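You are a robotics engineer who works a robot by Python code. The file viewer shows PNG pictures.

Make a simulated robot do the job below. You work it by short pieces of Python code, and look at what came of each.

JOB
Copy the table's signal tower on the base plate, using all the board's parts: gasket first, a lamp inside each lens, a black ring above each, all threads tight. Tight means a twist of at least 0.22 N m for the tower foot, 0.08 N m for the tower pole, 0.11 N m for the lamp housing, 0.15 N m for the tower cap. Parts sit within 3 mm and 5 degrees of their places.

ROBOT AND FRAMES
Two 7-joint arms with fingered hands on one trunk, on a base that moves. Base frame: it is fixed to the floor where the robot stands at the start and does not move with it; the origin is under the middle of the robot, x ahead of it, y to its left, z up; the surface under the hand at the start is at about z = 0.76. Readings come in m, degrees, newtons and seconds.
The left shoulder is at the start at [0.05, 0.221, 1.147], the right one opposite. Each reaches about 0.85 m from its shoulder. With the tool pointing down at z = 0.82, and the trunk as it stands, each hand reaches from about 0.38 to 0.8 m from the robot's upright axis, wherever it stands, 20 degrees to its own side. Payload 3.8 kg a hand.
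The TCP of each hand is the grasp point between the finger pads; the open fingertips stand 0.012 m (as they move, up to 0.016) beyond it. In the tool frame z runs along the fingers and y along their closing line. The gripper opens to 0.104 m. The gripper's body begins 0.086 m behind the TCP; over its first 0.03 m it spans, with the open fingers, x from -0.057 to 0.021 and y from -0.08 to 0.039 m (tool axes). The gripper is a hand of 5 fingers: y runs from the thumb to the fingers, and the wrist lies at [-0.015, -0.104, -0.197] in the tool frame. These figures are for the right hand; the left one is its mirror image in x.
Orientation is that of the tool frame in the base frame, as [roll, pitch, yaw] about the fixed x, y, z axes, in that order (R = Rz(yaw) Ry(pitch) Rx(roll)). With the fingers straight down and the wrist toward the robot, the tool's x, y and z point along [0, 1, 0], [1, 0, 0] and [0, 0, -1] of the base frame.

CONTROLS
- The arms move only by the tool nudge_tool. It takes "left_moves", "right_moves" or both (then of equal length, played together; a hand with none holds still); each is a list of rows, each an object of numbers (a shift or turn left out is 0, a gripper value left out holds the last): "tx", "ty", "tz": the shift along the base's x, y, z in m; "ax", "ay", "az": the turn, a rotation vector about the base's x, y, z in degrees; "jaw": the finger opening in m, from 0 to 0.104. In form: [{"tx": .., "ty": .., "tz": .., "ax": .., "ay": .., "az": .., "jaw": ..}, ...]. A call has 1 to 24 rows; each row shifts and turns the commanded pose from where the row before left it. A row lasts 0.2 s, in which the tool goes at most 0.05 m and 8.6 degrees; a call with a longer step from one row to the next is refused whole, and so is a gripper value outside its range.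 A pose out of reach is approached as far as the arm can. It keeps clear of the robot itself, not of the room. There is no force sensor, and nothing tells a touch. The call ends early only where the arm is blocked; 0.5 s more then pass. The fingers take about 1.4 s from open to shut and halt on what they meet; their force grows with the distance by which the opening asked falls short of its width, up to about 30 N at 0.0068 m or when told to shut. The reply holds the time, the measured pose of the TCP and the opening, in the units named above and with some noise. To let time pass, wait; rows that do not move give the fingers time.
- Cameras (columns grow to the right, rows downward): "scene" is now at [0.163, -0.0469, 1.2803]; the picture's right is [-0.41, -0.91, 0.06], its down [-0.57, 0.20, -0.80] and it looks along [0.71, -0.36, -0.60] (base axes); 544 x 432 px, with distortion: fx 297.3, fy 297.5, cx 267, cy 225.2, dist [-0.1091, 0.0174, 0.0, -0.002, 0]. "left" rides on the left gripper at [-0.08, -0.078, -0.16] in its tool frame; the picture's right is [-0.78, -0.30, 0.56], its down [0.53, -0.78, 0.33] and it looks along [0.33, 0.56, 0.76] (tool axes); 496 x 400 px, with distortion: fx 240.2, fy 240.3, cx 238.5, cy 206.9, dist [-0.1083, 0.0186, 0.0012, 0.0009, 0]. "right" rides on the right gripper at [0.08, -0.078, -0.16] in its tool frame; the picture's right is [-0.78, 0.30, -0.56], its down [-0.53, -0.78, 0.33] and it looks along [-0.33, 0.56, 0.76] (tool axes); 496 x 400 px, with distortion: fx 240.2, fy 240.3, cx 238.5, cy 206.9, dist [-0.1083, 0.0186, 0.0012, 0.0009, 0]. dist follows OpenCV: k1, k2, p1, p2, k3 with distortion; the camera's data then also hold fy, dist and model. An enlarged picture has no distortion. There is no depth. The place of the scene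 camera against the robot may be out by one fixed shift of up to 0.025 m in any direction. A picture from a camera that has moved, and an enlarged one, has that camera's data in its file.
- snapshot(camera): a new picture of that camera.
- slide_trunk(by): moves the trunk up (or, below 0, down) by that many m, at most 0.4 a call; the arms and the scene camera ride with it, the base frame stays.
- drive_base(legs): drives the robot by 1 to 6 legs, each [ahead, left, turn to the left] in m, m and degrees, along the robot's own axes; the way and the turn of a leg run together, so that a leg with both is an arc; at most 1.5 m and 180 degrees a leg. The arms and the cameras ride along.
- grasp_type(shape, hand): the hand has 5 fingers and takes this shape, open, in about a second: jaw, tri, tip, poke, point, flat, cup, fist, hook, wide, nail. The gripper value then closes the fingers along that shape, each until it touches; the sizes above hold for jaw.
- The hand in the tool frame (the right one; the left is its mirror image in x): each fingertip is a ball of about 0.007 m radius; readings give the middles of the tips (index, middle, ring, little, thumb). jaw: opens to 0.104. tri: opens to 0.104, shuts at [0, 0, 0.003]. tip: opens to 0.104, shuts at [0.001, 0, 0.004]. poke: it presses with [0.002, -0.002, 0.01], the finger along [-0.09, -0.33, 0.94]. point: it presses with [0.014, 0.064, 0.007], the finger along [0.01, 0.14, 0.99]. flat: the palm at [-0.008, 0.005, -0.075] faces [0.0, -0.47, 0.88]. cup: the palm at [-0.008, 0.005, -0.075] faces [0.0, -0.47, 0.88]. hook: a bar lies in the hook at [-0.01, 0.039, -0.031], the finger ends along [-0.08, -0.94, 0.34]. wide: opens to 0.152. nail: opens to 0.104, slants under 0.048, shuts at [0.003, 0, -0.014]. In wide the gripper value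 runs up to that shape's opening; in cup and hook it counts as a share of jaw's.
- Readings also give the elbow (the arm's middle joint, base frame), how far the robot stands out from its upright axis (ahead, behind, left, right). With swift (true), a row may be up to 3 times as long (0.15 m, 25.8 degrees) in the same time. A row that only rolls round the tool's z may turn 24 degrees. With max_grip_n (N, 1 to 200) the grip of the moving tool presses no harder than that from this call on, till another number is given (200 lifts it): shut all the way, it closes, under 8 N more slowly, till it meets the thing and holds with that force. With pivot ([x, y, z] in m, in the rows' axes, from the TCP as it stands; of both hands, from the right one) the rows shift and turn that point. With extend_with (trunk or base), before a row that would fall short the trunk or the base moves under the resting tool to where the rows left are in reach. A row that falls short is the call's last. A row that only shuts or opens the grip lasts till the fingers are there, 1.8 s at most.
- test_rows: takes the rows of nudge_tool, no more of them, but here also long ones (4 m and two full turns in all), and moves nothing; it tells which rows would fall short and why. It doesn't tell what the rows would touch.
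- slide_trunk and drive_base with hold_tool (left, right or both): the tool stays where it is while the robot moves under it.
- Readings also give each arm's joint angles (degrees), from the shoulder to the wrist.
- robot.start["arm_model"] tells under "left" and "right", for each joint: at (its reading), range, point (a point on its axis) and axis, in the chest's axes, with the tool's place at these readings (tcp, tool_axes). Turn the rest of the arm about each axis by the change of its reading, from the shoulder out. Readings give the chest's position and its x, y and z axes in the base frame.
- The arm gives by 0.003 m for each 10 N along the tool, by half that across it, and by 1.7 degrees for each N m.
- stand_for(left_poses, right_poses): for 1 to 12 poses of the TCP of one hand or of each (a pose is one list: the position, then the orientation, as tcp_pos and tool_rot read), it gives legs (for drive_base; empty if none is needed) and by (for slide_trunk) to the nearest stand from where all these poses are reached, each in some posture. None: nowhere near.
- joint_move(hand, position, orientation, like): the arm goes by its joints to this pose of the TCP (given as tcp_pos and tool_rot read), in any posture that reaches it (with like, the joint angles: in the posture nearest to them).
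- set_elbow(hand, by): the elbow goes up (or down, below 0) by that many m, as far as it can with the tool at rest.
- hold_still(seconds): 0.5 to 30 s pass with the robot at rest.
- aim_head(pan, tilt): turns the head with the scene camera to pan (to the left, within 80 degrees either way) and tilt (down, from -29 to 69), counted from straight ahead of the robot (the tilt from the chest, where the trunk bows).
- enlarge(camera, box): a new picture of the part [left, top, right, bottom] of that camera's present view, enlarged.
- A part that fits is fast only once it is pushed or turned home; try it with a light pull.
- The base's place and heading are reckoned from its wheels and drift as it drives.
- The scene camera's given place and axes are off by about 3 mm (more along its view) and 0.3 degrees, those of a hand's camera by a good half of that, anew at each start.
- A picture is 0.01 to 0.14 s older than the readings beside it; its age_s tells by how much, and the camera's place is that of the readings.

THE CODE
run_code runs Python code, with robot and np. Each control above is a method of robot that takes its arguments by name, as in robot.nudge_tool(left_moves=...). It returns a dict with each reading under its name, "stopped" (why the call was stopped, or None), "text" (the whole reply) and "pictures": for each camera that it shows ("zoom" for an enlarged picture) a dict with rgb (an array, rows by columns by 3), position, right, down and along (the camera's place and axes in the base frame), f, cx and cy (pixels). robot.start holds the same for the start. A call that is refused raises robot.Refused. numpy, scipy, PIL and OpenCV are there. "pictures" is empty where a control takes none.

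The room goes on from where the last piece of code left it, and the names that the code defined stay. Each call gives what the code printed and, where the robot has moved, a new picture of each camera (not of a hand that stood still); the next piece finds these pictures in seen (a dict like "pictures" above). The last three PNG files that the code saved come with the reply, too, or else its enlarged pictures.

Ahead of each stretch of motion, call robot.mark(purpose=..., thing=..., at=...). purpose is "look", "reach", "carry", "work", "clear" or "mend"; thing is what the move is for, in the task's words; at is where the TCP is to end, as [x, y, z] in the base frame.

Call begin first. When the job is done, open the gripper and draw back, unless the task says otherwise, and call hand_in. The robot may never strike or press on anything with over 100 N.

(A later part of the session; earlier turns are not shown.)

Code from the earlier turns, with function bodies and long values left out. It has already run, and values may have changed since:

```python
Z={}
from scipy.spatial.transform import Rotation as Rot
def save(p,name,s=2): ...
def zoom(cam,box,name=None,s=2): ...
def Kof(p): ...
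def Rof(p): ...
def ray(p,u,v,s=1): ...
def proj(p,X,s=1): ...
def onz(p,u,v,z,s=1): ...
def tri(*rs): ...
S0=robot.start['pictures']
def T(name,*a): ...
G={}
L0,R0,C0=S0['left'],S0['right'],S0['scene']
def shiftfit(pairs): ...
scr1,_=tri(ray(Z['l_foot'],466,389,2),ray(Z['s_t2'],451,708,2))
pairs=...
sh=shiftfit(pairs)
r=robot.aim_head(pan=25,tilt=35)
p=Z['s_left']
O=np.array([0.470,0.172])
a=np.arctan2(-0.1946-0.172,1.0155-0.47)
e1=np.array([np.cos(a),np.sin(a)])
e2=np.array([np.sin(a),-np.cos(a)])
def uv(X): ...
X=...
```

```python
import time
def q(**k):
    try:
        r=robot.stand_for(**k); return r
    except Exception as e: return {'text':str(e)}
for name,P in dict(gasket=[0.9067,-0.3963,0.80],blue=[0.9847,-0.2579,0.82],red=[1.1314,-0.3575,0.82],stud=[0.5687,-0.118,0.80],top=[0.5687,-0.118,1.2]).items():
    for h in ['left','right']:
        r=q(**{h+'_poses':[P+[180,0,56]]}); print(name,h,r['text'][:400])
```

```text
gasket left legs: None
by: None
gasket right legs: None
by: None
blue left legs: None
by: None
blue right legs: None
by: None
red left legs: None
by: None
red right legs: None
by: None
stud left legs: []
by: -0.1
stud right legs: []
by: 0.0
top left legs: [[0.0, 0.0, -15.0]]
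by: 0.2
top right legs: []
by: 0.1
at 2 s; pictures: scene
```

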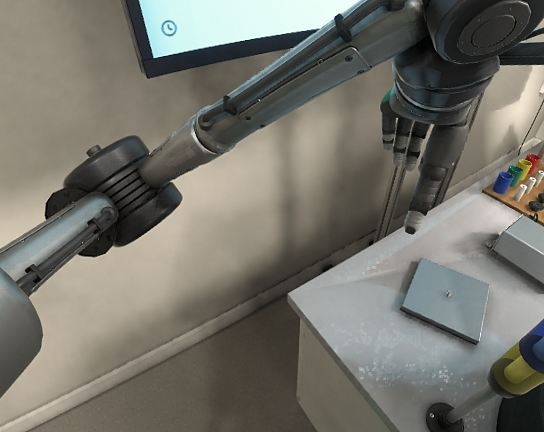

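```python
def rpy(Rm): return Rot.from_matrix(Rm).as_euler('xyz',degrees=True).tolist()
def Rtool(yaw,tilt=0,roll=0):
    # fingers lean forward (along heading yaw) by tilt; roll about tool z
    Rd=np.array([[0,1,0],[1,0,0],[0,0,-1.]])
    return Rot.from_euler('z',yaw,degrees=True).as_matrix()@Rot.from_euler('y',-tilt,degrees=True).as_matrix()@Rd@Rot.from_euler('z',roll,degrees=True).as_matrix()
def XY(u,v): return O+e1*u+e2*v
t=time.time()
for name,P in dict(gasket=[0.9067,-0.3963,0.80],blue=[0.9847,-0.2579,0.82],red=[1.1314,-0.3575,0.82]).items():
    for yaw in [-34,-124,56,146]:
        for tilt in [0,30,60]:
            out=[]
            for h in ['left','right']:
                r=q(**{h+'_poses':[P+rpy(Rtool(yaw,tilt))]}); out.append((r.get('legs'),r.get('by')))
            print(name,yaw,tilt,out)
print(time.time()-t)
for P,yaw in [([-1.2,0,.82],180),([-2,0,.82],180),([0,-1.5,.82],-90),([1.2,0,1.0],0)]:
    r=q(right_poses=[P+rpy(Rtool(yaw))]);print(P,r['text'])
```

```text
gasket -34 0 [(None, None), (None, None)]
gasket -34 30 [([[0.0, 0.0, -60.0]], -0.2), ([[0.15, 0.225, 0.0]], -0.2)]
gasket -34 60 [([[0.0, 0.0, -60.0]], -0.2), ([[0.15, 0.225, 0.0]], -0.2)]
gasket -124 0 [(None, None), (None, None)]
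gasket -124 30 [(None, None), (None, None)]
gasket -124 60 [(None, None), (None, None)]
gasket 56 0 [(None, None), (None, None)]
gasket 56 30 [([[0.3, -1.2, 0.0]], -0.2), (None, None)]
gasket 56 60 [([[0.3, -1.2, 0.0]], -0.2), ([[0.3, -1.2, 0.0], [0.0, 0.0, 90.0]], -0.2)]
gasket 146 0 [(None, None), (None, None)]
gasket 146 30 [(None, None), (None, None)]
gasket 146 60 [(None, None), (None, None)]
blue -34 0 [(None, None), (None, None)]
blue -34 30 [([[0.15, 0.225, 0.0], [0.0, 0.0, -60.0]], -0.2), ([[0.15, 0.225, 0.0]], -0.2)]
blue -34 60 [([[0.15, 0.225, 0.0], [0.0, 0.0, -60.0]], -0.2), ([[0.15, 0.225, 0.0]], -0.2)]
blue -124 0 [(None, None), (None, None)]
blue -124 30 [(None, None), (None, None)]
blue -124 60 [(None, None), (None, None)]
blue 56 0 [(None, None), (None, None)]
blue 56 30 [(None, None), (None, None)]
blue 56 60 [(None, None), (None, None)]
blue 146 0 [(None, None), (None, None)]
blue 146 30 [(None, None), (None, None)]
blue 146 60 [(None, None), (None, None)]
red -34 0 [(None, None), (None, None)]
red -34 30 [(None, None), (None, None)]
red -34 60 [(None, None), (None, None)]
red -124 0 [(None, None), (None, None)]
red -124 30 [(None, None), (None, None)]
red -124 60 [(None, None), (None, None)]
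red 56 0 [(None, None), (None, None)]
red 56 30 [(None, None), (None, None)]
red 56 60 [(None, None), (None, None)]
red 146 0 [(None, None), (None, None)]
red 146 30 [(None, None), (None, None)]
red 146 60 [(None, None), (None, None)]
25.195319890975952
[-1.2, 0, 0.82] legs: None
by: None
[-2, 0, 0.82] legs: None
by: None
[0, -1.5, 0.82] legs: [[-0.3, -0.75, 0.0]]
by: 0.0
[1.2, 0, 1.0] legs: None
by: None
at 2 s; pictures: scene
```

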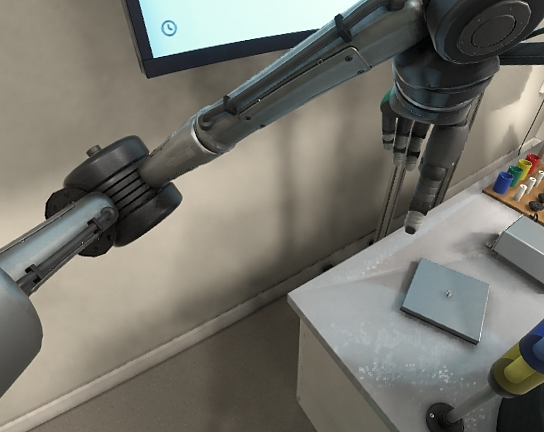

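```python
C0s=dict(C0); C0s['position']=C0['position']+sh
X,e=tri(ray(C0s,451,188,2),ray(R0,655,108,2)); print('socket',X,e,uv(X))
zoom('right',[235,45,318,115],'r_b3')
X,e=tri(ray(Z['r_b3'],551,100,2),ray(dict(Z['s_board'],position=Z['s_board']['position']+sh),208,43,1)); print('pole top',X,e,uv(X)); G['poletop']=X
X,e=tri(ray(Z['r_b3'],838,117,2),ray(C0s,499,197,2)); print('rod top',X,e,uv(X)); G['rodtop']=X
X,e=tri(ray(Z['r_b1'],780,343,2),ray(dict(Z['s_board'],position=Z['s_board']['position']+sh),380,251,1)); print('cap top',X,e,uv(X)); G['cap']=X
r=robot.test_rows(right_moves=[dict(tx=0.67,ty=0.03,tz=-0.27,ay=-45)]); print(r['text'])
r=robot.test_rows(right_moves=[dict(tx=0.55,ty=0.1,tz=-0.27,ay=-45)]); print(r['text'])
r=robot.test_rows(right_moves=[dict(tx=0.62,ty=0.1,tz=-0.27,ay=-45)]); print(r['text'])
```

```text
socket [ 2.4988 -0.7924  0.7006] [8.4, 8.4] [ 2.2219 -0.3312]
pole top [ 1.1892 -0.3939  0.9476] [2.2, 2.2] [0.9126 0.0685]
rod top [ 1.1542 -0.4526  1.0095] [0.9, 0.9] [0.9163 0.1368]
cap top [ 1.0763 -0.5124  0.7941] [2.3, 2.3] [0.885  0.2299]
right hand would fall short: row 1 (row 1: the arm is stretched; short by 0.334 m and 21.0 degrees; no clear posture reaches the last pose from here; it does with the base 0.3 m ahead and 0.0 to the left and the trunk moved by -0.15; with extend_with the robot looks for a place from which the rows are in reach)
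right fingertips at the last pose, as now bent (base frame): [[1.174, -0.353, 0.858], [1.175, -0.37, 0.858], [1.172, -0.387, 0.861], [1.158, -0.402, 0.873], [1.09, -0.359, 0.776]]
right hand would fall short: row 1 (row 1: the arm is stretched; short by 0.196 m and 14.0 degrees; no clear posture reaches the last pose from here; it does with the base 0.2 m ahead and 0.0 to the left and the trunk moved by -0.15; with extend_with the robot looks for a place from which the rows are in reach)
right fingertips at the last pose, as now bent (base frame): [[1.054, -0.283, 0.858], [1.055, -0.3, 0.858], [1.052, -0.317, 0.861], [1.038, -0.332, 0.873], [0.97, -0.289, 0.776]]
right hand would fall short: row 1 (row 1: the arm is stretched; short by 0.27 m and 18.0 degrees; no clear posture reaches the last pose from here; it does with the base 0.2 m ahead and 0.0 to the left and the trunk moved by -0.15; with extend_with the robot looks for a place from which the rows are in reach)
right fingertips at the last pose, as now bent (base frame): [[1.124, -0.283, 0.858], [1.125, -0.3, 0.858], [1.122, -0.317, 0.861], [1.108, -0.332, 0.873], [1.04, -0.289, 0.776]]
at 2 s; pictures: scene, r_b3.png
```

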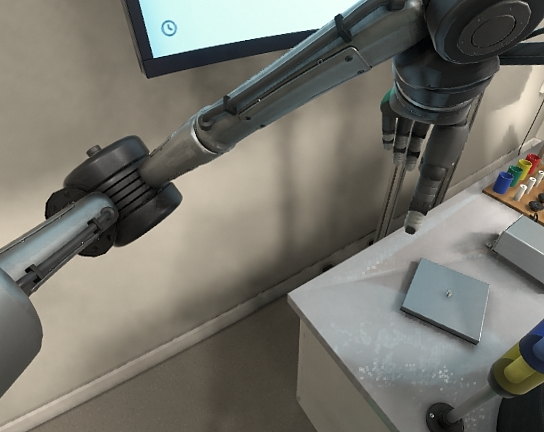

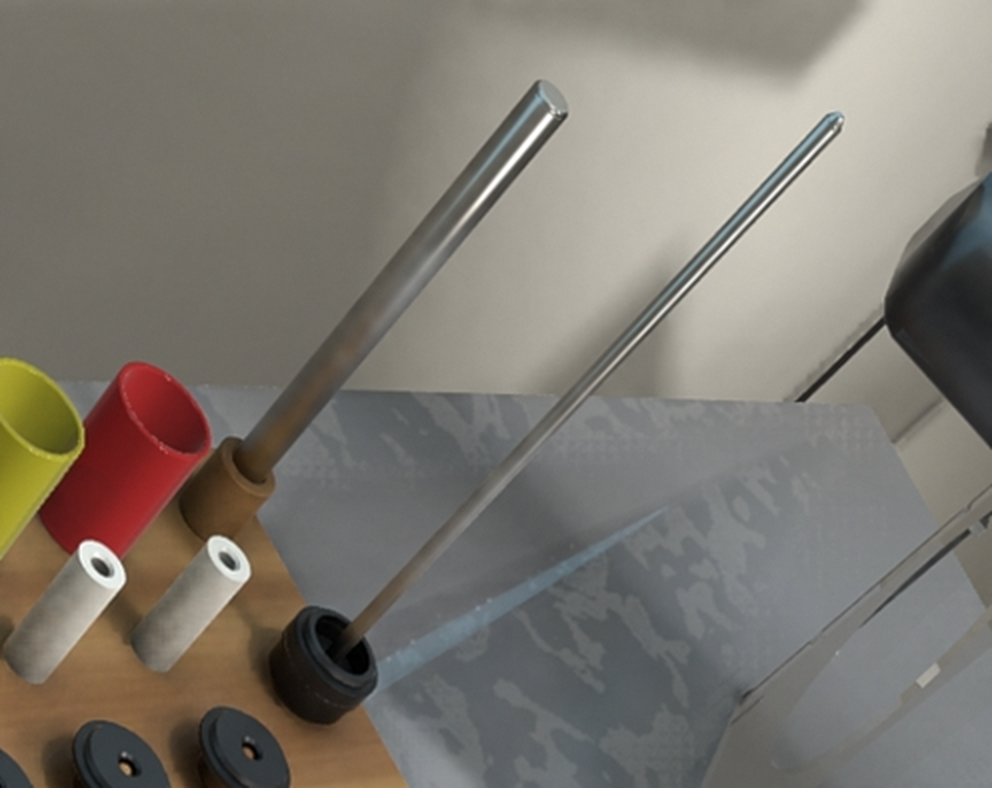

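```python
def here(h,P,Rm):
    r=q(**{h+'_poses':[list(map(float,P))+rpy(Rm)]}); return r.get('legs')==[],r.get('by')
t=time.time()
for ang in [-10,-30,-50]:
  for tilt in [0,30,55]:
    lo,hi=0.75,1.25;by=None
    for i in range(6):
        m=(lo+hi)/2
        P=[m*np.cos(np.radians(ang)),m*np.sin(np.radians(ang)),0.82]
        ok,b=here('right',P,Rtool(ang,tilt))
        if ok: lo=m;by=b
        else: hi=m
    print(ang,tilt,lo,by)
print(time.time()-t)
```

```text
-10 0 0.75 None
-10 30 0.8359375 -0.2
-10 55 0.8671875 -0.2
-30 0 0.90625 -0.2
-30 30 1.0 -0.2
-30 55 1.03125 -0.2
-50 0 0.9375 -0.2
-50 30 1.03125 -0.2
-50 55 1.0625 -0.2
22.509684324264526
at 2 s; pictures: scene
```

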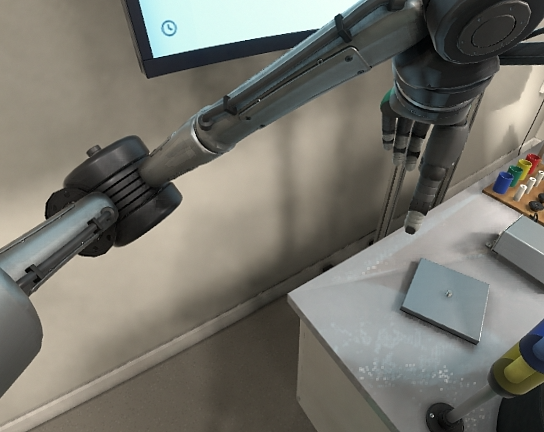

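```python
def probe(u,v,yaw,tilt=0,z=.82,h='right'):
    P=list(XY(u,v))+[z]
    r=q(**{h+'_poses':[[float(x) for x in P]+rpy(Rtool(yaw,tilt))]})
    L=r.get('legs')
    s=uv(L[0][:2]) if L else L
    print((u,v,yaw,tilt,h),'legs',L,'by',r.get('by'),'stand uv',s)
for v in [-.6,-.8,-1.0,-1.2,-1.4]: probe(-.5,v,56)
for u in [0.4,0.5,0.6,0.7,0.8]: probe(u,.1,-34,45)
for u in [0.7,0.75,0.8,0.85]: probe(u,.1,-34,55,h='left')
for v in [0.6,0.4,0.3,0.2,0.1,0.0]: probe(.7,v,56,55,h='left')
for v in [0.6,0.4,0.3,0.2,0.1,0.0]: probe(.7,v,56,55,h='right')
```

```text
(-0.5, -0.6, 56, 0, 'right') legs [[0.0, 0.525, 0.0], [0.0, 0.0, 30.0]] by -0.1 stand uv [-0.587  -0.0308]
(-0.5, -0.8, 56, 0, 'right') legs [[0.075, 0.6, 0.0], [0.0, 0.0, 60.0]] by -0.1 stand uv [-0.5666 -0.1349]
(-0.5, -1.0, 56, 0, 'right') legs [[0.075, 0.6, 0.0], [0.0, 0.0, 90.0]] by -0.1 stand uv [-0.5666 -0.1349]
(-0.5, -1.2, 56, 0, 'right') legs None by None stand uv None
(-0.5, -1.4, 56, 0, 'right') legs None by None stand uv None
(0.4, 0.1, -34, 45, 'right') legs [] by -0.2 stand uv []
(0.5, 0.1, -34, 45, 'right') legs [[0.075, 0.15, 0.0]] by -0.1 stand uv [-0.3156  0.2386]
(0.6, 0.1, -34, 45, 'right') legs [[0.15, 0.225, 0.0]] by -0.2 stand uv [-0.2952  0.1345]
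(0.7, 0.1, -34, 45, 'right') legs [[0.15, 0.225, 0.0]] by -0.2 stand uv [-0.2952  0.1345]
(0.8, 0.1, -34, 45, 'right') legs None by None stand uv None
(0.7, 0.1, -34, 55, 'left') legs [[0.0, 0.0, -60.0]] by -0.2 stand uv [-0.2942  0.4049]
(0.75, 0.1, -34, 55, 'left') legs None by None stand uv None
(0.8, 0.1, -34, 55, 'left') legs None by None stand uv None
(0.85, 0.1, -34, 55, 'left') legs None by None stand uv None
(0.7, 0.6, 56, 55, 'left') legs [[0.075, -1.05, 0.0]] by -0.1 stand uv [0.3538 1.2346]
(0.7, 0.4, 56, 55, 'left') legs [[0.075, -1.05, 0.0]] by -0.2 stand uv [0.3538 1.2346]
(0.7, 0.3, 56, 55, 'left') legs [[0.3, -1.2, 0.0]] by -0.2 stand uv [0.6242 1.2336]
(0.7, 0.2, 56, 55, 'left') legs [[0.3, -1.2, 0.0]] by -0.2 stand uv [0.6242 1.2336]
(0.7, 0.1, 56, 55, 'left') legs None by None stand uv None
(0.7, 0.0, 56, 55, 'left') legs None by None stand uv None
(0.7, 0.6, 56, 55, 'right') legs [[-0.075, -0.975, 0.0], [0.0, 0.0, 30.0]] by -0.2 stand uv [0.1874 1.256 ]
(0.7, 0.4, 56, 55, 'right') legs [[0.075, -1.05, 0.0], [0.0, 0.0, 60.0]] by -0.2 stand uv [0.3538 1.2346]
(0.7, 0.3, 56, 55, 'right') legs [[0.3, -1.2, 0.0], [0.0, 0.0, 90.0]] by -0.2 stand uv [0.6242 1.2336]
(0.7, 0.2, 56, 55, 'right') legs [[0.3, -1.2, 0.0], [0.0, 0.0, 90.0]] by -0.2 stand uv [0.6242 1.2336]
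(0.7, 0.1, 56, 55, 'right') legs None by None stand uv None
(0.7, 0.0, 56, 55, 'right') legs None by None stand uv None
at 2 s; pictures: scene
```

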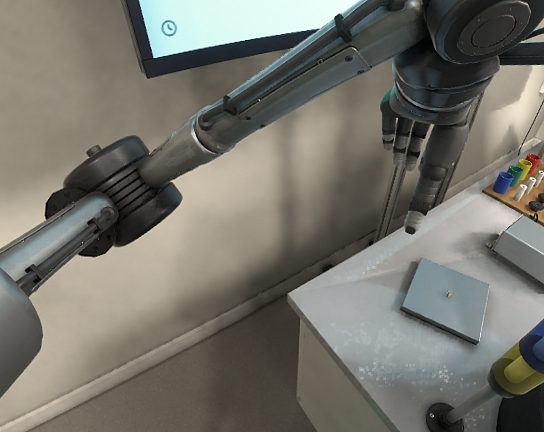

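```python
robot.mark(purpose='look',thing='room beside the table',at=[0.4621,0.012,1.0564])
r=robot.aim_head(pan=-72,tilt=35)
p=robot.snapshot(camera='scene')['pictures']['scene']; Z['s_right']=p; save(p,'s_right.png')
print({a:b for a,b in p.items() if a!='rgb'})
```

```text
{'position': array([ 0.0934, -0.1034,  1.2793]), 'right': array([-0.9414, -0.3096,  0.1341]), 'down': array([-0.2914,  0.5458, -0.7856]), 'along': array([ 0.17  , -0.7786, -0.604 ]), 'f': 297.3, 'cx': 267.0, 'cy': 225.2, 'fy': 297.5, 'dist': array([-0.1091,  0.0174,  0.    , -0.002 ,  0.    ]), 'model': 'radial', 'age_s': 0.031}
at 4 s; pictures: scene, s_right.png
```

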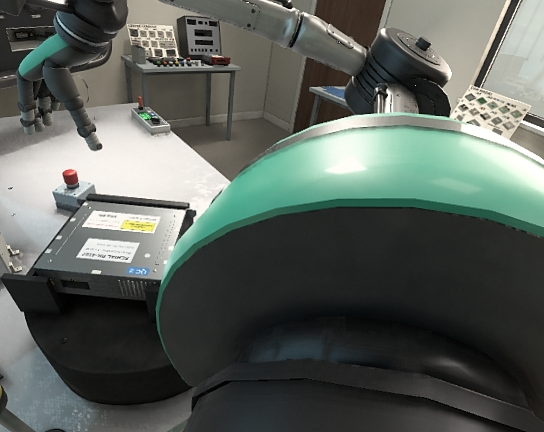

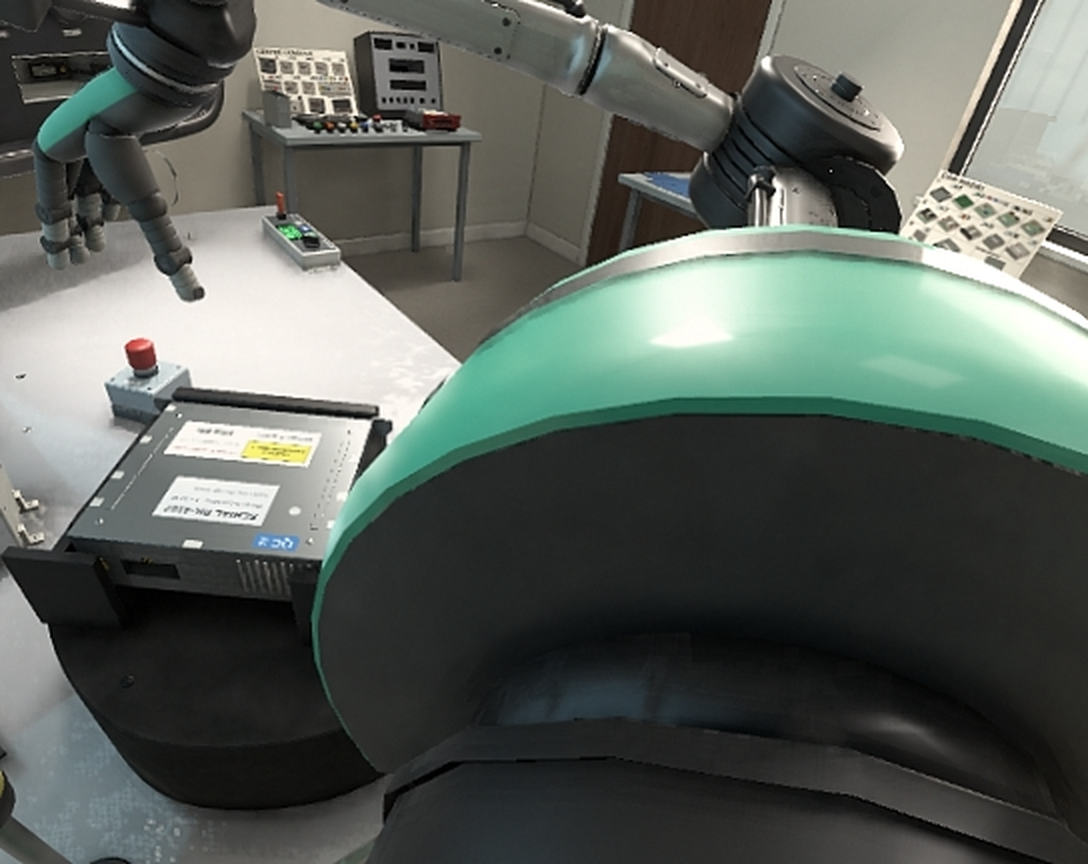

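```python
zoom('left',[330,300,496,400],'l_base')
zoom('right',[300,0,496,220],'r_far')
for z in [0.2,0.3,0.4]:
    print(z,[onz(L0,*q_,z,2)[:2] for q_ in [(712,790),(750,745),(840,716),(900,722),(985,742)]])
zoom('scene',[0,0,300,240],'s_far')
```

```text
0.2 [array([0.1827, 0.219 ]), array([0.2282, 0.1251]), array([ 0.2231, -0.0272]), array([ 0.1879, -0.1004]), array([ 0.1325, -0.1838])]
0.3 [array([0.2026, 0.1908]), array([0.2436, 0.1061]), array([ 0.2391, -0.0312]), array([ 0.2073, -0.0972]), array([ 0.1574, -0.1724])]
0.4 [array([0.2226, 0.1625]), array([0.2591, 0.0871]), array([ 0.255 , -0.0352]), array([ 0.2267, -0.094 ]), array([ 0.1823, -0.161 ])]
at 4 s; pictures: l_base.png, r_far.png, s_far.png
```

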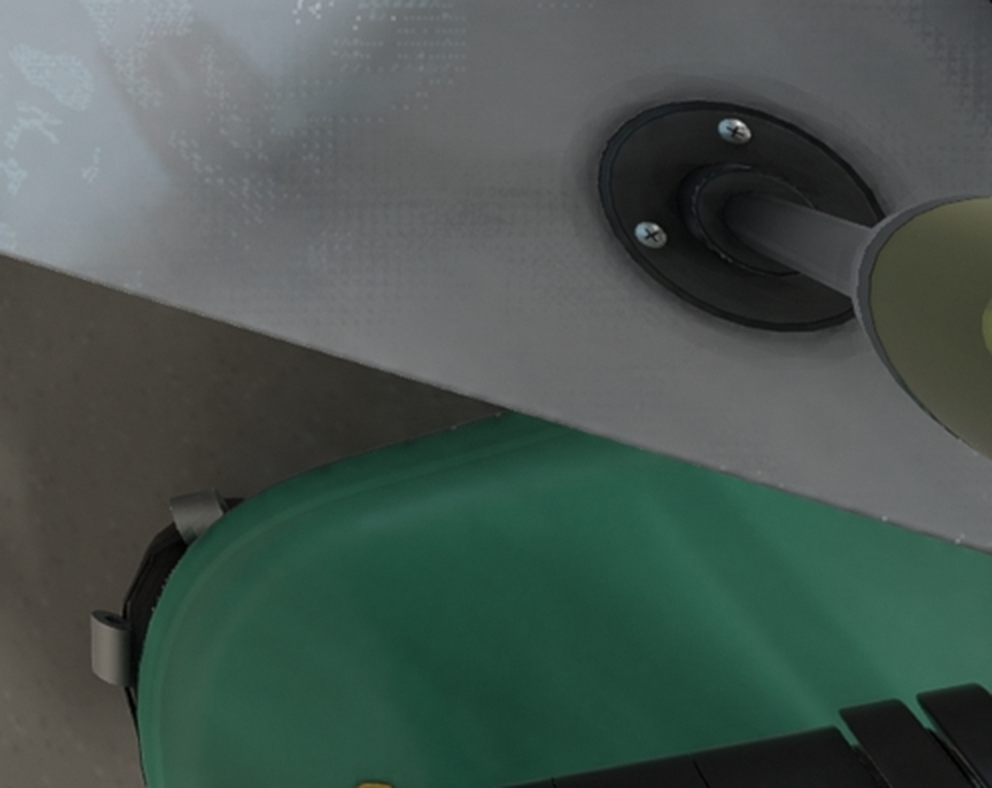

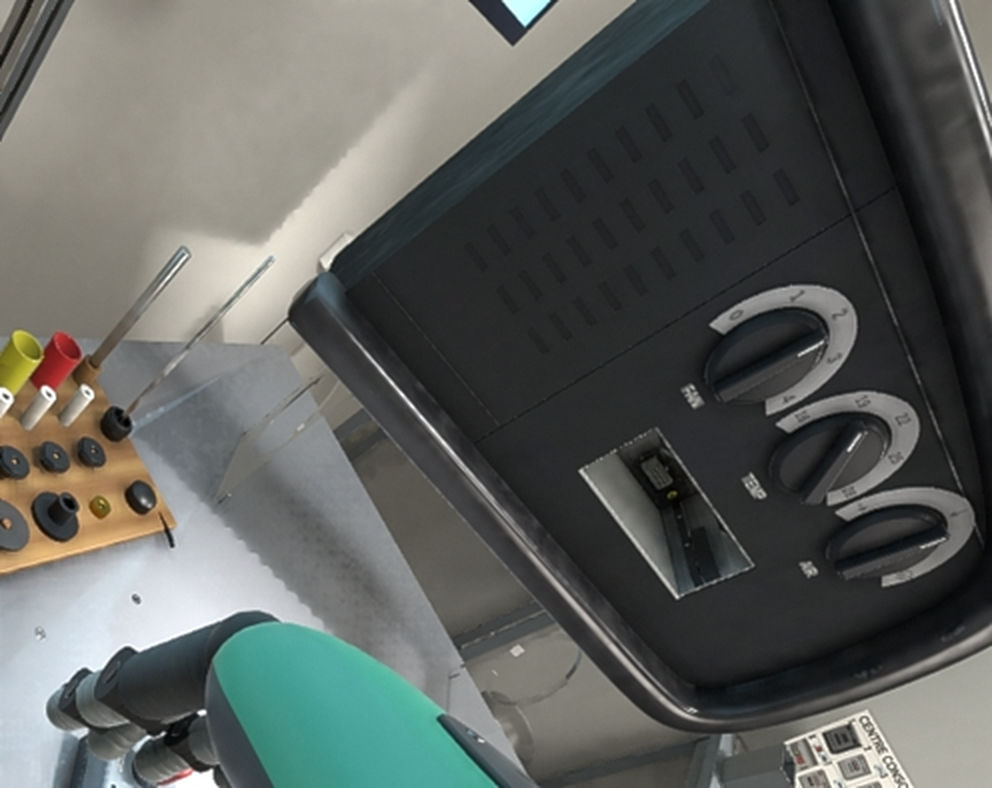

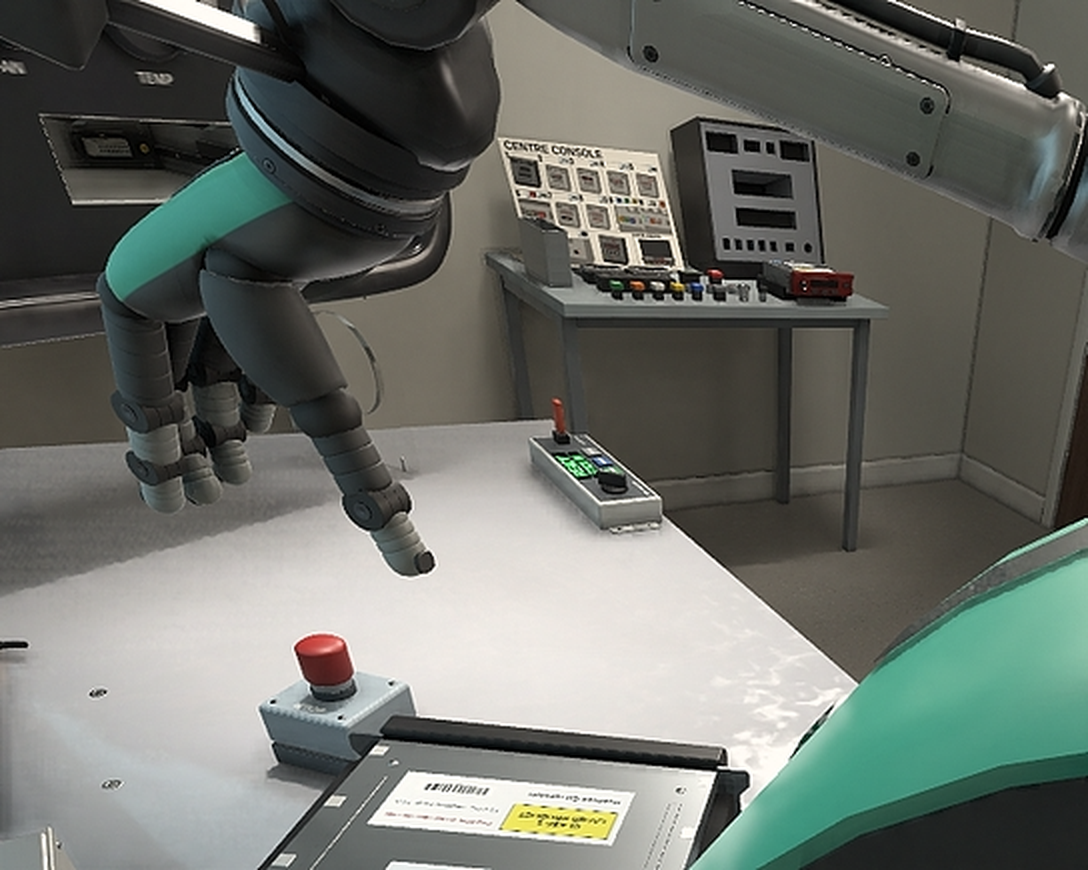

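```python
t=time.time()
import io,contextlib
res=[]
for u in [0.2,0.3,0.4,0.5,0.6,0.7,0.8,0.9]:
    for v in [0.2,0.17,0.14,0.10]:
        P=list(XY(u,v))+[.85]
        r=q(left_poses=[[float(x) for x in P]+rpy(Rtool(56,58))])
        L=r.get('legs'); print((u,v),L,r.get('by'),uv(L[0][:2]) if L else '')
print(time.time()-t)
p=Z['s_left']
print('panel foot',uv(onz(p,594,797,0,2)),uv(onz(p,645,862,0,2)),'top',uv(onz(p,599,637,.73,2)))
```

```text
(0.2, 0.2) [[0.0, 0.0, -30.0]] -0.1 [-0.2942  0.4049]
(0.2, 0.17) [[0.0, 0.0, -30.0]] -0.1 [-0.2942  0.4049]
(0.2, 0.14) [[0.0, 0.0, -30.0]] -0.1 [-0.2942  0.4049]
(0.2, 0.1) [[0.0, 0.0, -30.0]] -0.1 [-0.2942  0.4049]
(0.3, 0.2) [[-0.075, -0.075, 0.0], [0.0, 0.0, -30.0]] -0.2 [-0.3146  0.509 ]
(0.3, 0.17) [[-0.075, -0.075, 0.0], [0.0, 0.0, -30.0]] -0.2 [-0.3146  0.509 ]
(0.3, 0.14) [[-0.075, -0.075, 0.0], [0.0, 0.0, -30.0]] -0.2 [-0.3146  0.509 ]
(0.3, 0.1) [[-0.075, -0.075, 0.0], [0.0, 0.0, -30.0]] -0.2 [-0.3146  0.509 ]
(0.4, 0.2) [[0.0, 0.0, -60.0]] -0.2 [-0.2942  0.4049]
(0.4, 0.17) [[0.0, 0.0, -60.0]] -0.2 [-0.2942  0.4049]
(0.4, 0.14) [[0.0, 0.0, -60.0]] -0.2 [-0.2942  0.4049]
(0.4, 0.1) [[0.0, 0.0, -60.0]] -0.2 [-0.2942  0.4049]
(0.5, 0.2) [[-0.075, -0.075, 0.0], [0.0, 0.0, -90.0]] -0.2 [-0.3146  0.509 ]
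(0.5, 0.17) [[0.0, 0.0, -60.0]] -0.2 [-0.2942  0.4049]
(0.5, 0.14) [[0.0, 0.0, -60.0]] -0.2 [-0.2942  0.4049]
(0.5, 0.1) [[0.0, 0.0, -60.0]] -0.2 [-0.2942  0.4049]
(0.6, 0.2) [[0.3, -1.2, 0.0]] -0.2 [0.6242 1.2336]
(0.6, 0.17) [[0.3, -1.2, 0.0]] -0.2 [0.6242 1.2336]
(0.6, 0.14) None None 
(0.6, 0.1) None None 
(0.7, 0.2) [[0.3, -1.2, 0.0]] -0.2 [0.6242 1.2336]
(0.7, 0.17) [[0.3, -1.2, 0.0]] -0.2 [0.6242 1.2336]
(0.7, 0.14) None None 
(0.7, 0.1) None None 
(0.8, 0.2) [[0.3, -1.2, 0.0]] -0.2 [0.6242 1.2336]
(0.8, 0.17) None None 
(0.8, 0.14) None None 
(0.8, 0.1) None None 
(0.9, 0.2) None None 
(0.9, 0.17) None None 
(0.9, 0.14) None None 
(0.9, 0.1) None None 
14.308143615722656
panel foot [ 0.0376 -0.0066] [0.0498 0.1398] top [-0.0053  0.0443]
at 4 s; pictures: scene
```

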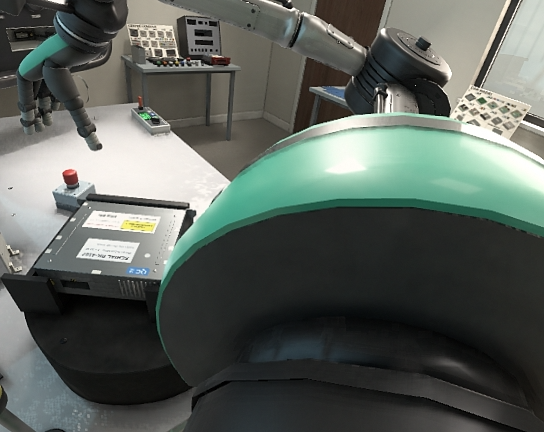

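```python
def TT(name,*rs):
    X,e=tri(*rs); print(name,X,e,'uv',uv(X)); return X
def sc(k): 
    p=dict(Z[k]); 
    if k!='s_left': p['position']=p['position']+sh
    return p
TT('dash lip left',ray(C0s,514,188,2),ray(Z['r_far'],300,305,2))
TT('dash slot TL',ray(C0s,679,113,2),ray(Z['r_far'],657,429,2))
TT('dash slot BL',ray(C0s,674,149,2),ray(Z['r_far'],580,469,2))
TT('dash slot BR',ray(C0s,759,153,2),ray(Z['r_far'],678,598,2))
print('acrylic foot',uv(onz(Z['r_far'],222,499,.76,2)),uv(onz(sc('s_board'),424,210,.76,1)),uv(onz(sc('s_board'),363,146,.76,1)))
print('acrylic foot right',uv(onz(sc('s_far'),404,470,.76,2)))
print('far edge',uv(onz(sc('s_far'),10,447,.76,2)),uv(onz(sc('s_far'),545,421,.76,2)),uv(onz(sc('s_board'),283,58,.76,1)),uv(onz(Z['r_far'],283,346,.76,2)))
print('right edge',uv(onz(sc('s_far'),665,517,.76,2)),uv(onz(sc('s_far'),855,682,.76,2)))
print('room corner',uv(onz(sc('s_far'),960,478,0,2)),'other table legs',uv(onz(sc('s_far'),849,550,0,2)),uv(onz(sc('s_far'),783,502,0,2)),'door',uv(onz(sc('s_far'),1045,527,0,2)))
TT('screen BR',ray(C0s,465,67,2),ray(Z['r_far'],513,43,2))
TT('estop',ray(C0s,693,371,2),ray(sc('s_far'),322,645,2))
print('estop base',uv(onz(C0s,680,443,.76,2)),uv(onz(C0s,646,424,.76,2)),uv(onz(C0s,716,428,.76,2)))
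TT('dev c1',ray(C0s,616,520,2),ray(R0,133,489,2))
TT('dev c2',ray(C0s,575,505,2),ray(R0,132,420,2))
TT('dev c3',ray(C0s,735,430,2),ray(R0,413,508,2))
# model top
o,d=ray(sc('s_t1'),533,110,2); M=np.array([.3397,-.1275]); 
for nm,(k,a,b) in dict(captop=('s_t1',533,105),capbot=('s_t1',531,250),g_bot=('s_t1',528,580),b_top=('s_t2',530,25),y_top=('s_t2',527,205),y_bot=('s_t2',524,345)).items():
    o,d=ray(sc(k),a,b,2); s=((M-o[:2])@d[:2])/(d[:2]@d[:2]); print(nm,o+s*d)
# screen left-bottom corner on plane v
for vv in [-.2,-.25,-.3,-.35]:
    o,d=ray(Z['s_left'],296,155,2); s=(vv-uv(o)[1])/(d[:2]@e2); X=o+s*d; print(vv,uv(X),X[2])
```

```text
dash lip left [ 1.1897 -0.503   1.002 ] [14.8, 14.8] uv [0.9739 0.1588]
dash slot TL [ 1.2511 -0.88    1.1383] [2.8, 2.8] uv [1.2351 0.4375]
dash slot BL [ 1.1943 -0.8394  1.079 ] [2.1, 2.1] uv [1.1653 0.4354]
dash slot BR [ 1.0847 -0.959   1.0966] [0.1, 0.1] uv [1.141  0.5958]
acrylic foot [1.0801 0.2437] [1.0716 0.2461] [1.2288 0.1564]
acrylic foot right [1.3292 0.6839]
far edge [1.5192 0.2814] [1.51   0.9333] [1.5098 0.002 ] [1.4998 0.0058]
right edge [1.0668 0.9454] [0.5743 0.9431]
room corner [2.9601 3.0244] other table legs [2.4516 2.1534] [2.9215 2.1581] door [2.392  3.0128]
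screen BR [ 1.7827 -0.604   1.1737] [2.1, 2.1] uv [ 1.5224 -0.0881]
estop [ 0.7699 -0.6233  0.8404] [0.1, 0.1] uv [0.6925 0.4928]
estop base [0.6122 0.4863] [0.6506 0.4344] [0.6682 0.5451]
dev c1 [ 0.4335 -0.2686  0.9481] [0.7, 0.7] uv [0.2155 0.386 ]
dev c2 [ 0.4647 -0.2468  0.9459] [1.0, 1.0] uv [0.2292 0.3506]
dev c3 [ 0.4904 -0.4195  0.9665] [8.9, 8.9] uv [0.3469 0.4796]
captop [ 0.3405 -0.1255  1.1723]
capbot [ 0.3404 -0.1257  1.1528]
g_bot [ 0.3402 -0.1263  1.0994]
b_top [ 0.34   -0.1267  1.0465]
y_top [ 0.3399 -0.127   0.9929]
y_bot [ 0.3399 -0.1271  0.9423]
-0.2 [-0.1083 -0.2   ] 1.1456010242111239
-0.25 [-0.0998 -0.25  ] 1.134138524742454
-0.3 [-0.0914 -0.3   ] 1.1226760252737844
-0.35 [-0.083 -0.35 ] 1.1112135258051146
at 4 s; pictures: none, as the robot has not moved
```

```python
from scipy.optimize import least_squares
AM=robot.start['arm_model']
def rodr(a,th):
    K=np.array([[0,-a[2],a[1]],[a[2],0,-a[0]],[-a[1],a[0],0]]); return np.eye(3)+np.sin(th)*K+(1-np.cos(th))*K@K
class Arm:
    def __init__(s,h):
        m=AM[h]; s.h=h; s.q0=np.array(m['at']); s.rng=np.array(m['range']); s.p=np.array(m['point']); s.a=np.array(m['axis']); s.a/=np.linalg.norm(s.a,axis=1)[:,None]
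        s.t=np.array(m['tcp']); s.R=np.array(m['tool_axes']).T; u,_,vt=np.linalg.svd(s.R); s.R=u@vt
    def fk(s,qq,full=False):
        Rm=np.eye(3);t=np.zeros(3);P=[];A=[]
        for i in range(7):
            P.append(Rm@s.p[i]+t);A.append(Rm@s.a[i])
            Ri=rodr(s.a[i],np.radians(qq[i]-s.q0[i])); t=t+Rm@(s.p[i]-Ri@s.p[i]); Rm=Rm@Ri
        if full: return Rm@s.t+t,Rm@s.R,np.array(P),np.array(A)
        return Rm@s.t+t,Rm@s.R
    def ik(s,P,Rm,q,margin=2,it=60):
        q=np.array(q,float); lo=s.rng[:,0]+margin; hi=s.rng[:,1]-margin; q=np.clip(q,lo,hi)
        for k in range(it):
            p,r,PP,A=s.fk(q,True)
            e=np.r_[P-p,0.25*Rot.from_matrix(Rm@r.T).as_rotvec()]
            if np.linalg.norm(e)<2e-4: break
            J=np.vstack([np.cross(A,p-PP).T,0.25*A.T])
            free=np.ones(7,bool)
            for _ in range(3):
                Jf=J*free; dq=np.degrees(Jf.T@np.linalg.solve(Jf@Jf.T+(2e-4)*np.eye(6),e))
                bad=((q<=lo+1e-6)&(dq<0))|((q>=hi-1e-6)&(dq>0))
                if not (bad&free).any(): break
                free&=~bad
            m=np.abs(dq).max()
            if m>20: dq*=20/m
            q=np.clip(q+dq,lo,hi)
        return q,np.linalg.norm(e)
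ARM={h:Arm(h) for h in ['left','right']}
for h in ARM:
    A_=ARM[h]; p,r,PP,AA=A_.fk(A_.q0,True)
    print(h,np.linalg.norm(PP[3]-PP[1]),np.linalg.norm(PP[5]-PP[3]),r.T@(PP[5]-p),r.T@AA[6], r.T@(PP[6]-p))
    qq=A_.q0.copy();qq[3]=2;p,r,PP,AA=A_.fk(qq,True);print(np.linalg.norm(PP[5]-PP[1]))
    print([round(np.linalg.norm(A_.fk(np.r_[A_.q0[:3],e,A_.q0[4:]],True)[2][5]-PP[1]),4) for e in [2,10,20,30,60,90,120,144]])
    print(A_.fk(np.zeros(7),True))
# screen lower edge as the meeting line of two planes
def plane(p,a,b,s=2):
    o,d1=ray(p,*a,s);_,d2=ray(p,*b,s);n=np.cross(d1,d2);return o,n/np.linalg.norm(n)
pl=[plane(C0s,(200,120),(465,67)),plane(L0,(245,0),(0,385)),plane(Z['s_left'],(296,155),(600,95))]
for uu in [0,0.5,1.0,1.5]:
    A=[[n[:2]@e2,n[2]] for o,n in pl]; b=[n@o-n[:2]@(O+e1*uu) for o,n in pl]
    print(uu,np.linalg.lstsq(np.array(A),np.array(b),rcond=None)[0])
```

```text
left 0.29354955288673157 0.32932685891071806 [ 0.015  -0.1044 -0.1972] [ 0.     -0.6018 -0.7986] [ 0.015  -0.0713 -0.1533]
0.6209923660697735
[np.float64(0.621), np.float64(0.6229), np.float64(0.6209), np.float64(0.6143), np.float64(0.5668), np.float64(0.4809), np.float64(0.3626), np.float64(0.2502)]
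(array([ 0.0046,  0.2062, -0.8402]), array([[-0.    ,  0.7988, -0.6016],
       [ 1.    ,  0.0001,  0.    ],
       [ 0.0001, -0.6016, -0.7988]]), array([[ 0.0397,  0.1522,  0.0002],
       [ 0.0397,  0.2212,  0.0002],
       [ 0.0398,  0.2212, -0.0874],
       [ 0.0694,  0.2212, -0.2919],
       [ 0.0398,  0.2212, -0.3969],
       [ 0.0399,  0.2211, -0.6199],
       [ 0.0399,  0.2212, -0.6749]]), array([[ 0.    , -1.    ,  0.0001],
       [ 1.    ,  0.    ,  0.0003],
       [-0.0002, -0.    ,  1.    ],
       [-0.    , -1.    , -0.    ],
       [-0.0002, -0.0001,  1.    ],
       [-0.    , -1.    , -0.0001],
       [-0.0003, -0.0001,  1.    ]]))
right 0.2935655463435722 0.32927989613700986 [-0.015  -0.1045 -0.1972] [-0.      0.6018  0.7987] [-0.015  -0.0714 -0.1533]
0.6209613386262197
[np.float64(0.621), np.float64(0.6228), np.float64(0.6209), np.float64(0.6143), np.float64(0.5668), np.float64(0.4809), np.float64(0.3625), np.float64(0.2502)]
(array([ 0.0046, -0.2061, -0.8402]), array([[ 0.0001,  0.7988, -0.6016],
       [ 1.    , -0.0002, -0.0001],
       [-0.0002, -0.6016, -0.7988]]), array([[ 0.0397, -0.152 ,  0.0002],
       [ 0.0397, -0.221 ,  0.0002],
       [ 0.0397, -0.221 , -0.0874],
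       [ 0.0694, -0.2211, -0.2919],
       [ 0.0398, -0.2211, -0.3968],
       [ 0.0398, -0.2211, -0.6198],
       [ 0.0399, -0.2211, -0.6748]]), array([[ 0.    , -1.    ,  0.0001],
       [-1.    ,  0.0001, -0.0002],
       [ 0.0003, -0.0001, -1.    ],
       [-0.    , -1.    ,  0.0001],
       [ 0.0003, -0.0002, -1.    ],
       [-0.0001, -1.    ,  0.0002],
       [ 0.0002, -0.0002, -1.    ]]))
0 [0.0781 1.2089]
0.5 [-0.0985  1.1679]
1.0 [-0.275   1.1269]
1.5 [-0.4515  1.0859]
at 4 s; pictures: none, as the robot has not moved
```

```python
def vtri(*rs):
    A=np.zeros((2,2));b=np.zeros(2)
    for o,d in rs:
        d=d[:2]/np.linalg.norm(d[:2]);M=np.eye(2)-np.outer(d,d);A+=M;b+=M@o[:2]
    return np.linalg.solve(A,b)
print('postA',uv(vtri(ray(C0s,228,340,2),ray(R0,225,75,2),ray(L0,420,165,2))))
print('postB',uv(vtri(ray(C0s,332,320,2),ray(R0,418,72,2),ray(L0,520,100,2))))
for vv in [-.1,-.15,-.2,-.25,-.3]:
    out=[]
    for p,qs in [(C0s,[(200,120),(465,67)]),(L0,[(245,0),(120,175),(0,385)]),(Z['s_left'],[(296,155),(600,95)]),(Z['r_far'],[(513,43)])]:
        for q_ in qs:
            o,d=ray(p,*q_,2); s=(vv-uv(o)[1])/(d[:2]@e2); X=o+s*d; out.append((round(uv(X)[0],2),round(X[2],3)))
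    print(vv,[(float(a),float(b)) for a,b in out])
```

```text
postA [ 0.5204 -0.1611]
postB [ 0.8942 -0.1983]
-0.1 [(0.48, 1.174), (1.57, 1.173), (0.43, 1.171), (0.24, 1.183), (0.09, 1.19), (-0.13, 1.169), (0.09, 1.166), (1.55, 1.17)]
-0.15 [(0.55, 1.164), (1.75, 1.163), (0.49, 1.164), (0.27, 1.178), (0.1, 1.186), (-0.12, 1.157), (0.13, 1.155), (1.68, 1.163)]
-0.2 [(0.62, 1.154), (1.94, 1.153), (0.54, 1.157), (0.29, 1.173), (0.1, 1.182), (-0.11, 1.146), (0.17, 1.143), (1.8, 1.156)]
-0.25 [(0.68, 1.144), (2.12, 1.143), (0.59, 1.15), (0.32, 1.168), (0.11, 1.179), (-0.1, 1.134), (0.21, 1.131), (1.92, 1.149)]
-0.3 [(0.75, 1.133), (2.31, 1.133), (0.65, 1.144), (0.34, 1.163), (0.11, 1.175), (-0.09, 1.123), (0.24, 1.119), (2.05, 1.142)]
at 4 s; pictures: none, as the robot has not moved
```

```python
for P in [(-.5,-.1),(-.7,-.1),(-.7,-.6),(-.5,-1.0),(-.2,-1.2),(-.6,.4),(-.6,.9)]:
    r=q(right_poses=[[P[0],P[1],.9]+rpy(Rtool(0))]); L=r.get('legs'); print(P,L,r.get('by'),uv(L[0][:2]) if L else '')
def state(r=None):
    global ST
    if r is not None and 'left_tcp_pos' in r: ST=r
    return ST
ST=r=robot.start
def pose(h,r=None):
    r=r or ST
    return np.array(r[h+'_tcp_pos']),Rot.from_euler('xyz',r[h+'_tool_rot'],degrees=True).as_matrix()
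def chest(r=None):
    r=r or ST
    Rc=np.array(r['chest axes']).T; u,_,vt=np.linalg.svd(Rc); return np.array(r['chest position']),u@vt
UANG=np.degrees(a if np.isscalar(a) and abs(a)<1 else np.arctan2(e1[1],e1[0])); UANG=np.degrees(np.arctan2(e1[1],e1[0])); print(UANG)
def Rside(h,yang,tilt):
    # closing line (thumb->fingers) horizontal at base-frame angle yang; index side raised by tilt
    R0_=Rtool(yang)
    return R0_@Rot.from_euler('y',(tilt if h=='left' else -tilt),degrees=True).as_matrix()
for h in ['left','right']:
    Rm=Rside(h,0,40); print(h,Rm, 'index side up?',(Rm@np.array([-1 if h=='left' else 1,0,0]))[2])
```

```text
(-0.5, -0.1) [[-0.225, -0.075, 0.0]] 0.0 [-0.4391  0.5927]
(-0.7, -0.1) [[-0.15, 0.0, 0.0], [0.0, 0.0, -60.0]] 0.0 [-0.4187  0.4886]
(-0.7, -0.6) [[-0.375, -0.3, 0.0]] 0.0 [-0.4381  0.8631]
(-0.5, -1.0) [[-0.3, -0.45, 0.0]] 0.0 [-0.2921  0.9457]
(-0.2, -1.2) [[-0.375, -0.525, 0.0]] 0.0 [-0.3126  1.0498]
(-0.6, 0.4) [[-0.075, 0.375, 0.0], [0.0, 0.0, -60.0]] 0.0 [-0.5656  0.1355]
(-0.6, 0.9) [[-0.075, 0.525, 0.0], [0.0, 0.0, -90.0]] 0.0 [-0.6492  0.011 ]
-33.90283730359099
left [[ 0.      1.      0.    ]
 [ 0.766   0.      0.6428]
 [ 0.6428  0.     -0.766 ]] index side up? -0.6427876096865394
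right [[ 0.      1.      0.    ]
 [ 0.766   0.     -0.6428]
 [-0.6428  0.     -0.766 ]] index side up? -0.6427876096865394
at 4 s; pictures: scene
```

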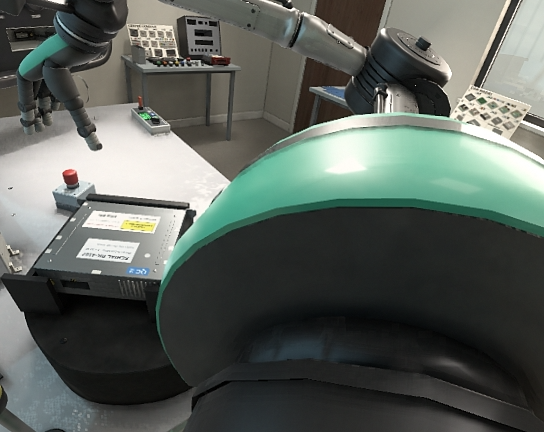

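```python
from scipy.spatial.transform import Slerp
def Rside(h,yang,tilt):
    return Rtool(yang)@Rot.from_euler('y',(-tilt if h=='left' else tilt),degrees=True).as_matrix()
def W(u,v,z): return np.r_[XY(u,v),z]
def UV(X): return np.r_[uv(X),X[2]]
def dense(P0,R0_,wps,blend=0.03):
    Ps=[np.array(P0,float)]+[np.array(w[0],float) for w in wps]
    Rs=[R0_]
    for w in wps: Rs.append(Rs[-1] if w[1] is None else w[1])
    pp=[Ps[0]];qq=[Rot.from_matrix(Rs[0]).as_quat()]
    for i in range(len(wps)):
        dr=Rot.from_matrix(Rs[i+1]@Rs[i].T).as_rotvec()
        c=max(np.linalg.norm(Ps[i+1]-Ps[i]),np.degrees(np.linalg.norm(dr))/8.6*.05); n=max(1,int(np.ceil(c/0.001)))
        for k in range(1,n+1):
            pp.append(Ps[i]+(Ps[i+1]-Ps[i])*k/n); q_=(Rot.from_rotvec(dr*k/n)*Rot.from_matrix(Rs[i])).as_quat()
            qq.append(q_ if q_@qq[-1]>0 else -q_)
    pp=np.array(pp);qq=np.array(qq); m=int(blend/0.001/2)
    if m>0 and len(wps)>1:
        f=lambda A:np.array([np.convolve(np.r_[[c[0]]*(2*m),c,[c[-1]]*(2*m)],np.ones(2*m+1)/(2*m+1),'valid') for c in A.T]).T
        pp=f(pp);qq=f(qq)
    RR=Rot.from_quat(qq)
    dc=np.maximum(np.linalg.norm(np.diff(pp,axis=0),axis=1),np.degrees((RR[1:]*RR[:-1].inv()).magnitude())/8.6*.05)+1e-9
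    return pp,RR,np.r_[0,np.cumsum(dc)]
def profile(n):
    w=np.ones(n)
    if n>=6: w[0]=w[-1]=.4;w[1]=w[-2]=.8
    elif n>=3: w[0]=w[-1]=.6
    return np.r_[0,np.cumsum(w)]/w.sum()
def nrows(L,step):
    n=1
    while np.diff(profile(n)).max()*L>step: n+=1
    return n
def mkrows(D,n,jaw=None,jawfrom=0):
    pp,RR,s=D; t=profile(n)*s[-1]
    P=np.array([np.interp(t,s,c) for c in pp.T]).T; Q=Slerp(s,RR)(np.clip(t,0,s[-1])); rows=[]
    for i in range(n):
        d=P[i+1]-P[i]; w=(Q[i+1]*Q[i].inv()).as_rotvec(degrees=True)
        r=dict(tx=d[0],ty=d[1],tz=d[2],ax=w[0],ay=w[1],az=w[2]); r={k:round(float(v),6) for k,v in r.items()}
        if jaw is not None and i>=jawfrom: r['jaw']=float(jaw)
        rows.append(r)
    return rows
def plan(left=None,right=None,step=0.045,jaw={},blend=0.03,n=None):
    D={h:dense(*pose(h),w,blend) for h,w in (('left',left),('right',right)) if w}
    n=n or max(nrows(d[2][-1],step) for d in D.values())
    return {h+'_moves':mkrows(d,n,jaw.get(h)) for h,d in D.items()}
def show(r=None):
    r=r or ST
    for h in ['left','right']:
        print(h,'uvz',UV(r[h+'_tcp_pos']),'rot',r[h+'_tool_rot'],'gap',r[h+'_finger_gap'],'q',r[h+'_joint angles'],'elbow',UV(r[h+'_elbow']))
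    b=r['robot x, y, heading']; print('t',r['time'],'base uv',uv(b[:2]),'hd',b[2],'chest',r['chest position'],'pitch',round(np.degrees(np.arcsin(-r['chest axes'][0][2])),1),'trunk',r['trunk travel left (down, up)'],'out',r['stands out'],'stopped',r['stopped'])
def test(pl):
    n=len(next(iter(pl.values())))
    if n>24:
        k=int(np.ceil(n/24)); pl2={}
        for h,rows in pl.items():
            out=[]
            for i in range(0,n,k):
                g=rows[i:i+k]; Rr=Rot.identity()
                for r in g: Rr=Rot.from_rotvec([r['ax'],r['ay'],r['az']],degrees=True)*Rr
                w=Rr.as_rotvec(degrees=True); out.append(dict(tx=sum(r['tx'] for r in g),ty=sum(r['ty'] for r in g),tz=sum(r['tz'] for r in g),ax=float(w[0]),ay=float(w[1]),az=float(w[2])))
            pl2[h]=out
        pl=pl2
    t=robot.test_rows(**pl)['text']; return t
def run(pl,quiet=False,**kw):
    n=len(next(iter(pl.values())))
    for i in range(0,n,24):
        r=robot.nudge_tool(**{k:v[i:i+24] for k,v in pl.items()},**kw); state(r)
        if r['stopped']: print('STOPPED',r['stopped']); break
    if not quiet: show(r)
    return r
pl=plan(left=[(W(.2,.12,1.04),Rside('left',5,12)),(W(.36,.13,.93),Rside('left',11,25))],blend=.08)
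print(len(pl['left_moves']),test(pl))
```

```text
9 every row is in reach
left fingertips at the last pose, as now bent (base frame): [[0.755, -0.133, 0.929], [0.753, -0.118, 0.921], [0.751, -0.101, 0.918], [0.743, -0.08, 0.929], [0.639, -0.149, 0.928]]
at 4 s; pictures: scene
```

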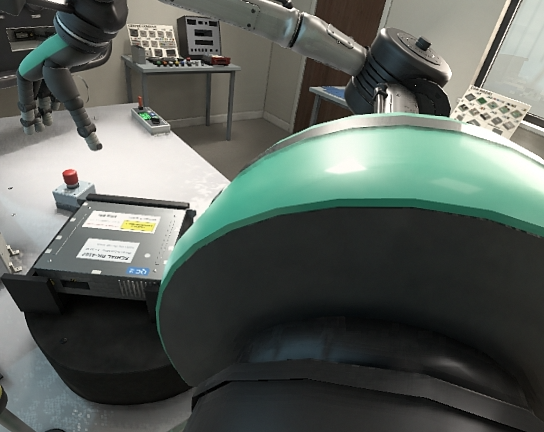

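```python
robot.mark(purpose='reach',thing='gasket',at=[0.9067,-0.3963,0.785])
r=run(pl)
r=robot.grasp_type(shape='tri',hand='left'); state(r); print(r['left_fingertips'],r['left_finger_gap'])
```

```text
left uvz [0.3617 0.1314 0.9295] rot [-179.7, 24.8, 100.9] gap 0.1037 q [85.1, -6.9, -70.8, 43.1, 43.0, -56.7, 72.4] elbow [-0.1079  0.0928  1.089 ]
right uvz [0.3052 0.4706 1.0885] rot [179.9, 0.0, 90.0] gap 0.1036 q [32.7, 102.7, -6.9, 115.4, 93.3, -67.2, 25.3] elbow [0.0316 0.7949 1.2124]
t 6.0 base uv [-0.2935  0.4039] hd 0.2 chest [0.0107, 0.0, 1.1513] pitch 8.1 trunk [-0.225, 0.231] out [0.768, 0.375, 0.346, 0.578] stopped None
[[-0.0081, 0.0581, 0.0036], [0.0095, 0.0591, 0.0037], [0.0251, -0.0074, -0.0514], [0.0364, -0.009, -0.055], [0.0, -0.0593, 0.002]] 0.1024
at 7 s; pictures: scene, left
```

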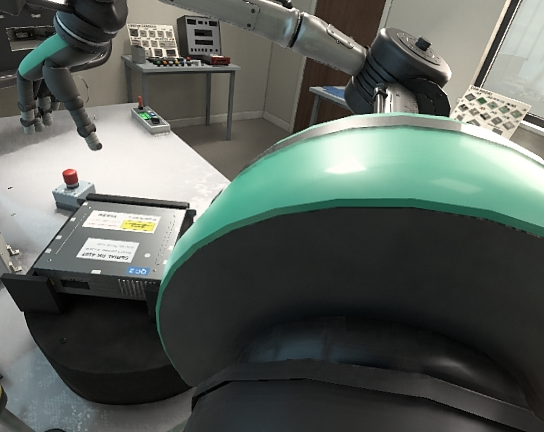

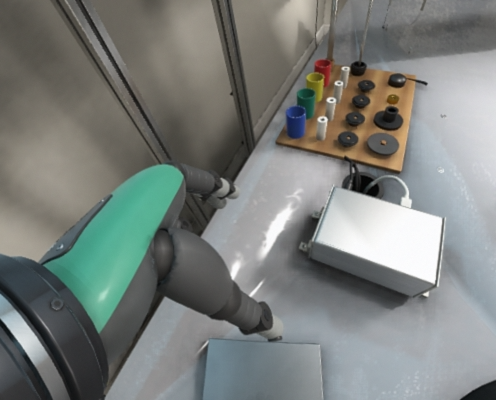

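```python
zoom('left',[330,70,430,165],'l1_near')
zoom('left',[275,50,375,145],'l1_lens')
zoom('left',[330,30,430,110],'l1_far')
def leg_to(XYt,hd):
    b=ST['robot x, y, heading']; th=np.radians((hd-b[2]+180)%360-180)
    d=np.array(XYt[:2])-np.array(b[:2]); a_=np.radians(b[2])+th/2
    Rm=np.array([[np.cos(a_),np.sin(a_)],[-np.sin(a_),np.cos(a_)]]); k=1 if abs(th)<1e-6 else (th/2)/np.sin(th/2)
    v=Rm@d*k; return [round(float(v[0]),4),round(float(v[1]),4),round(float(np.degrees(th)),2)]
print(leg_to(XY(-.30,.17),-94))
```

```text
[-0.0661, 0.2541, -94.2]
at 7 s; pictures: l1_near.png, l1_lens.png, l1_far.png
```

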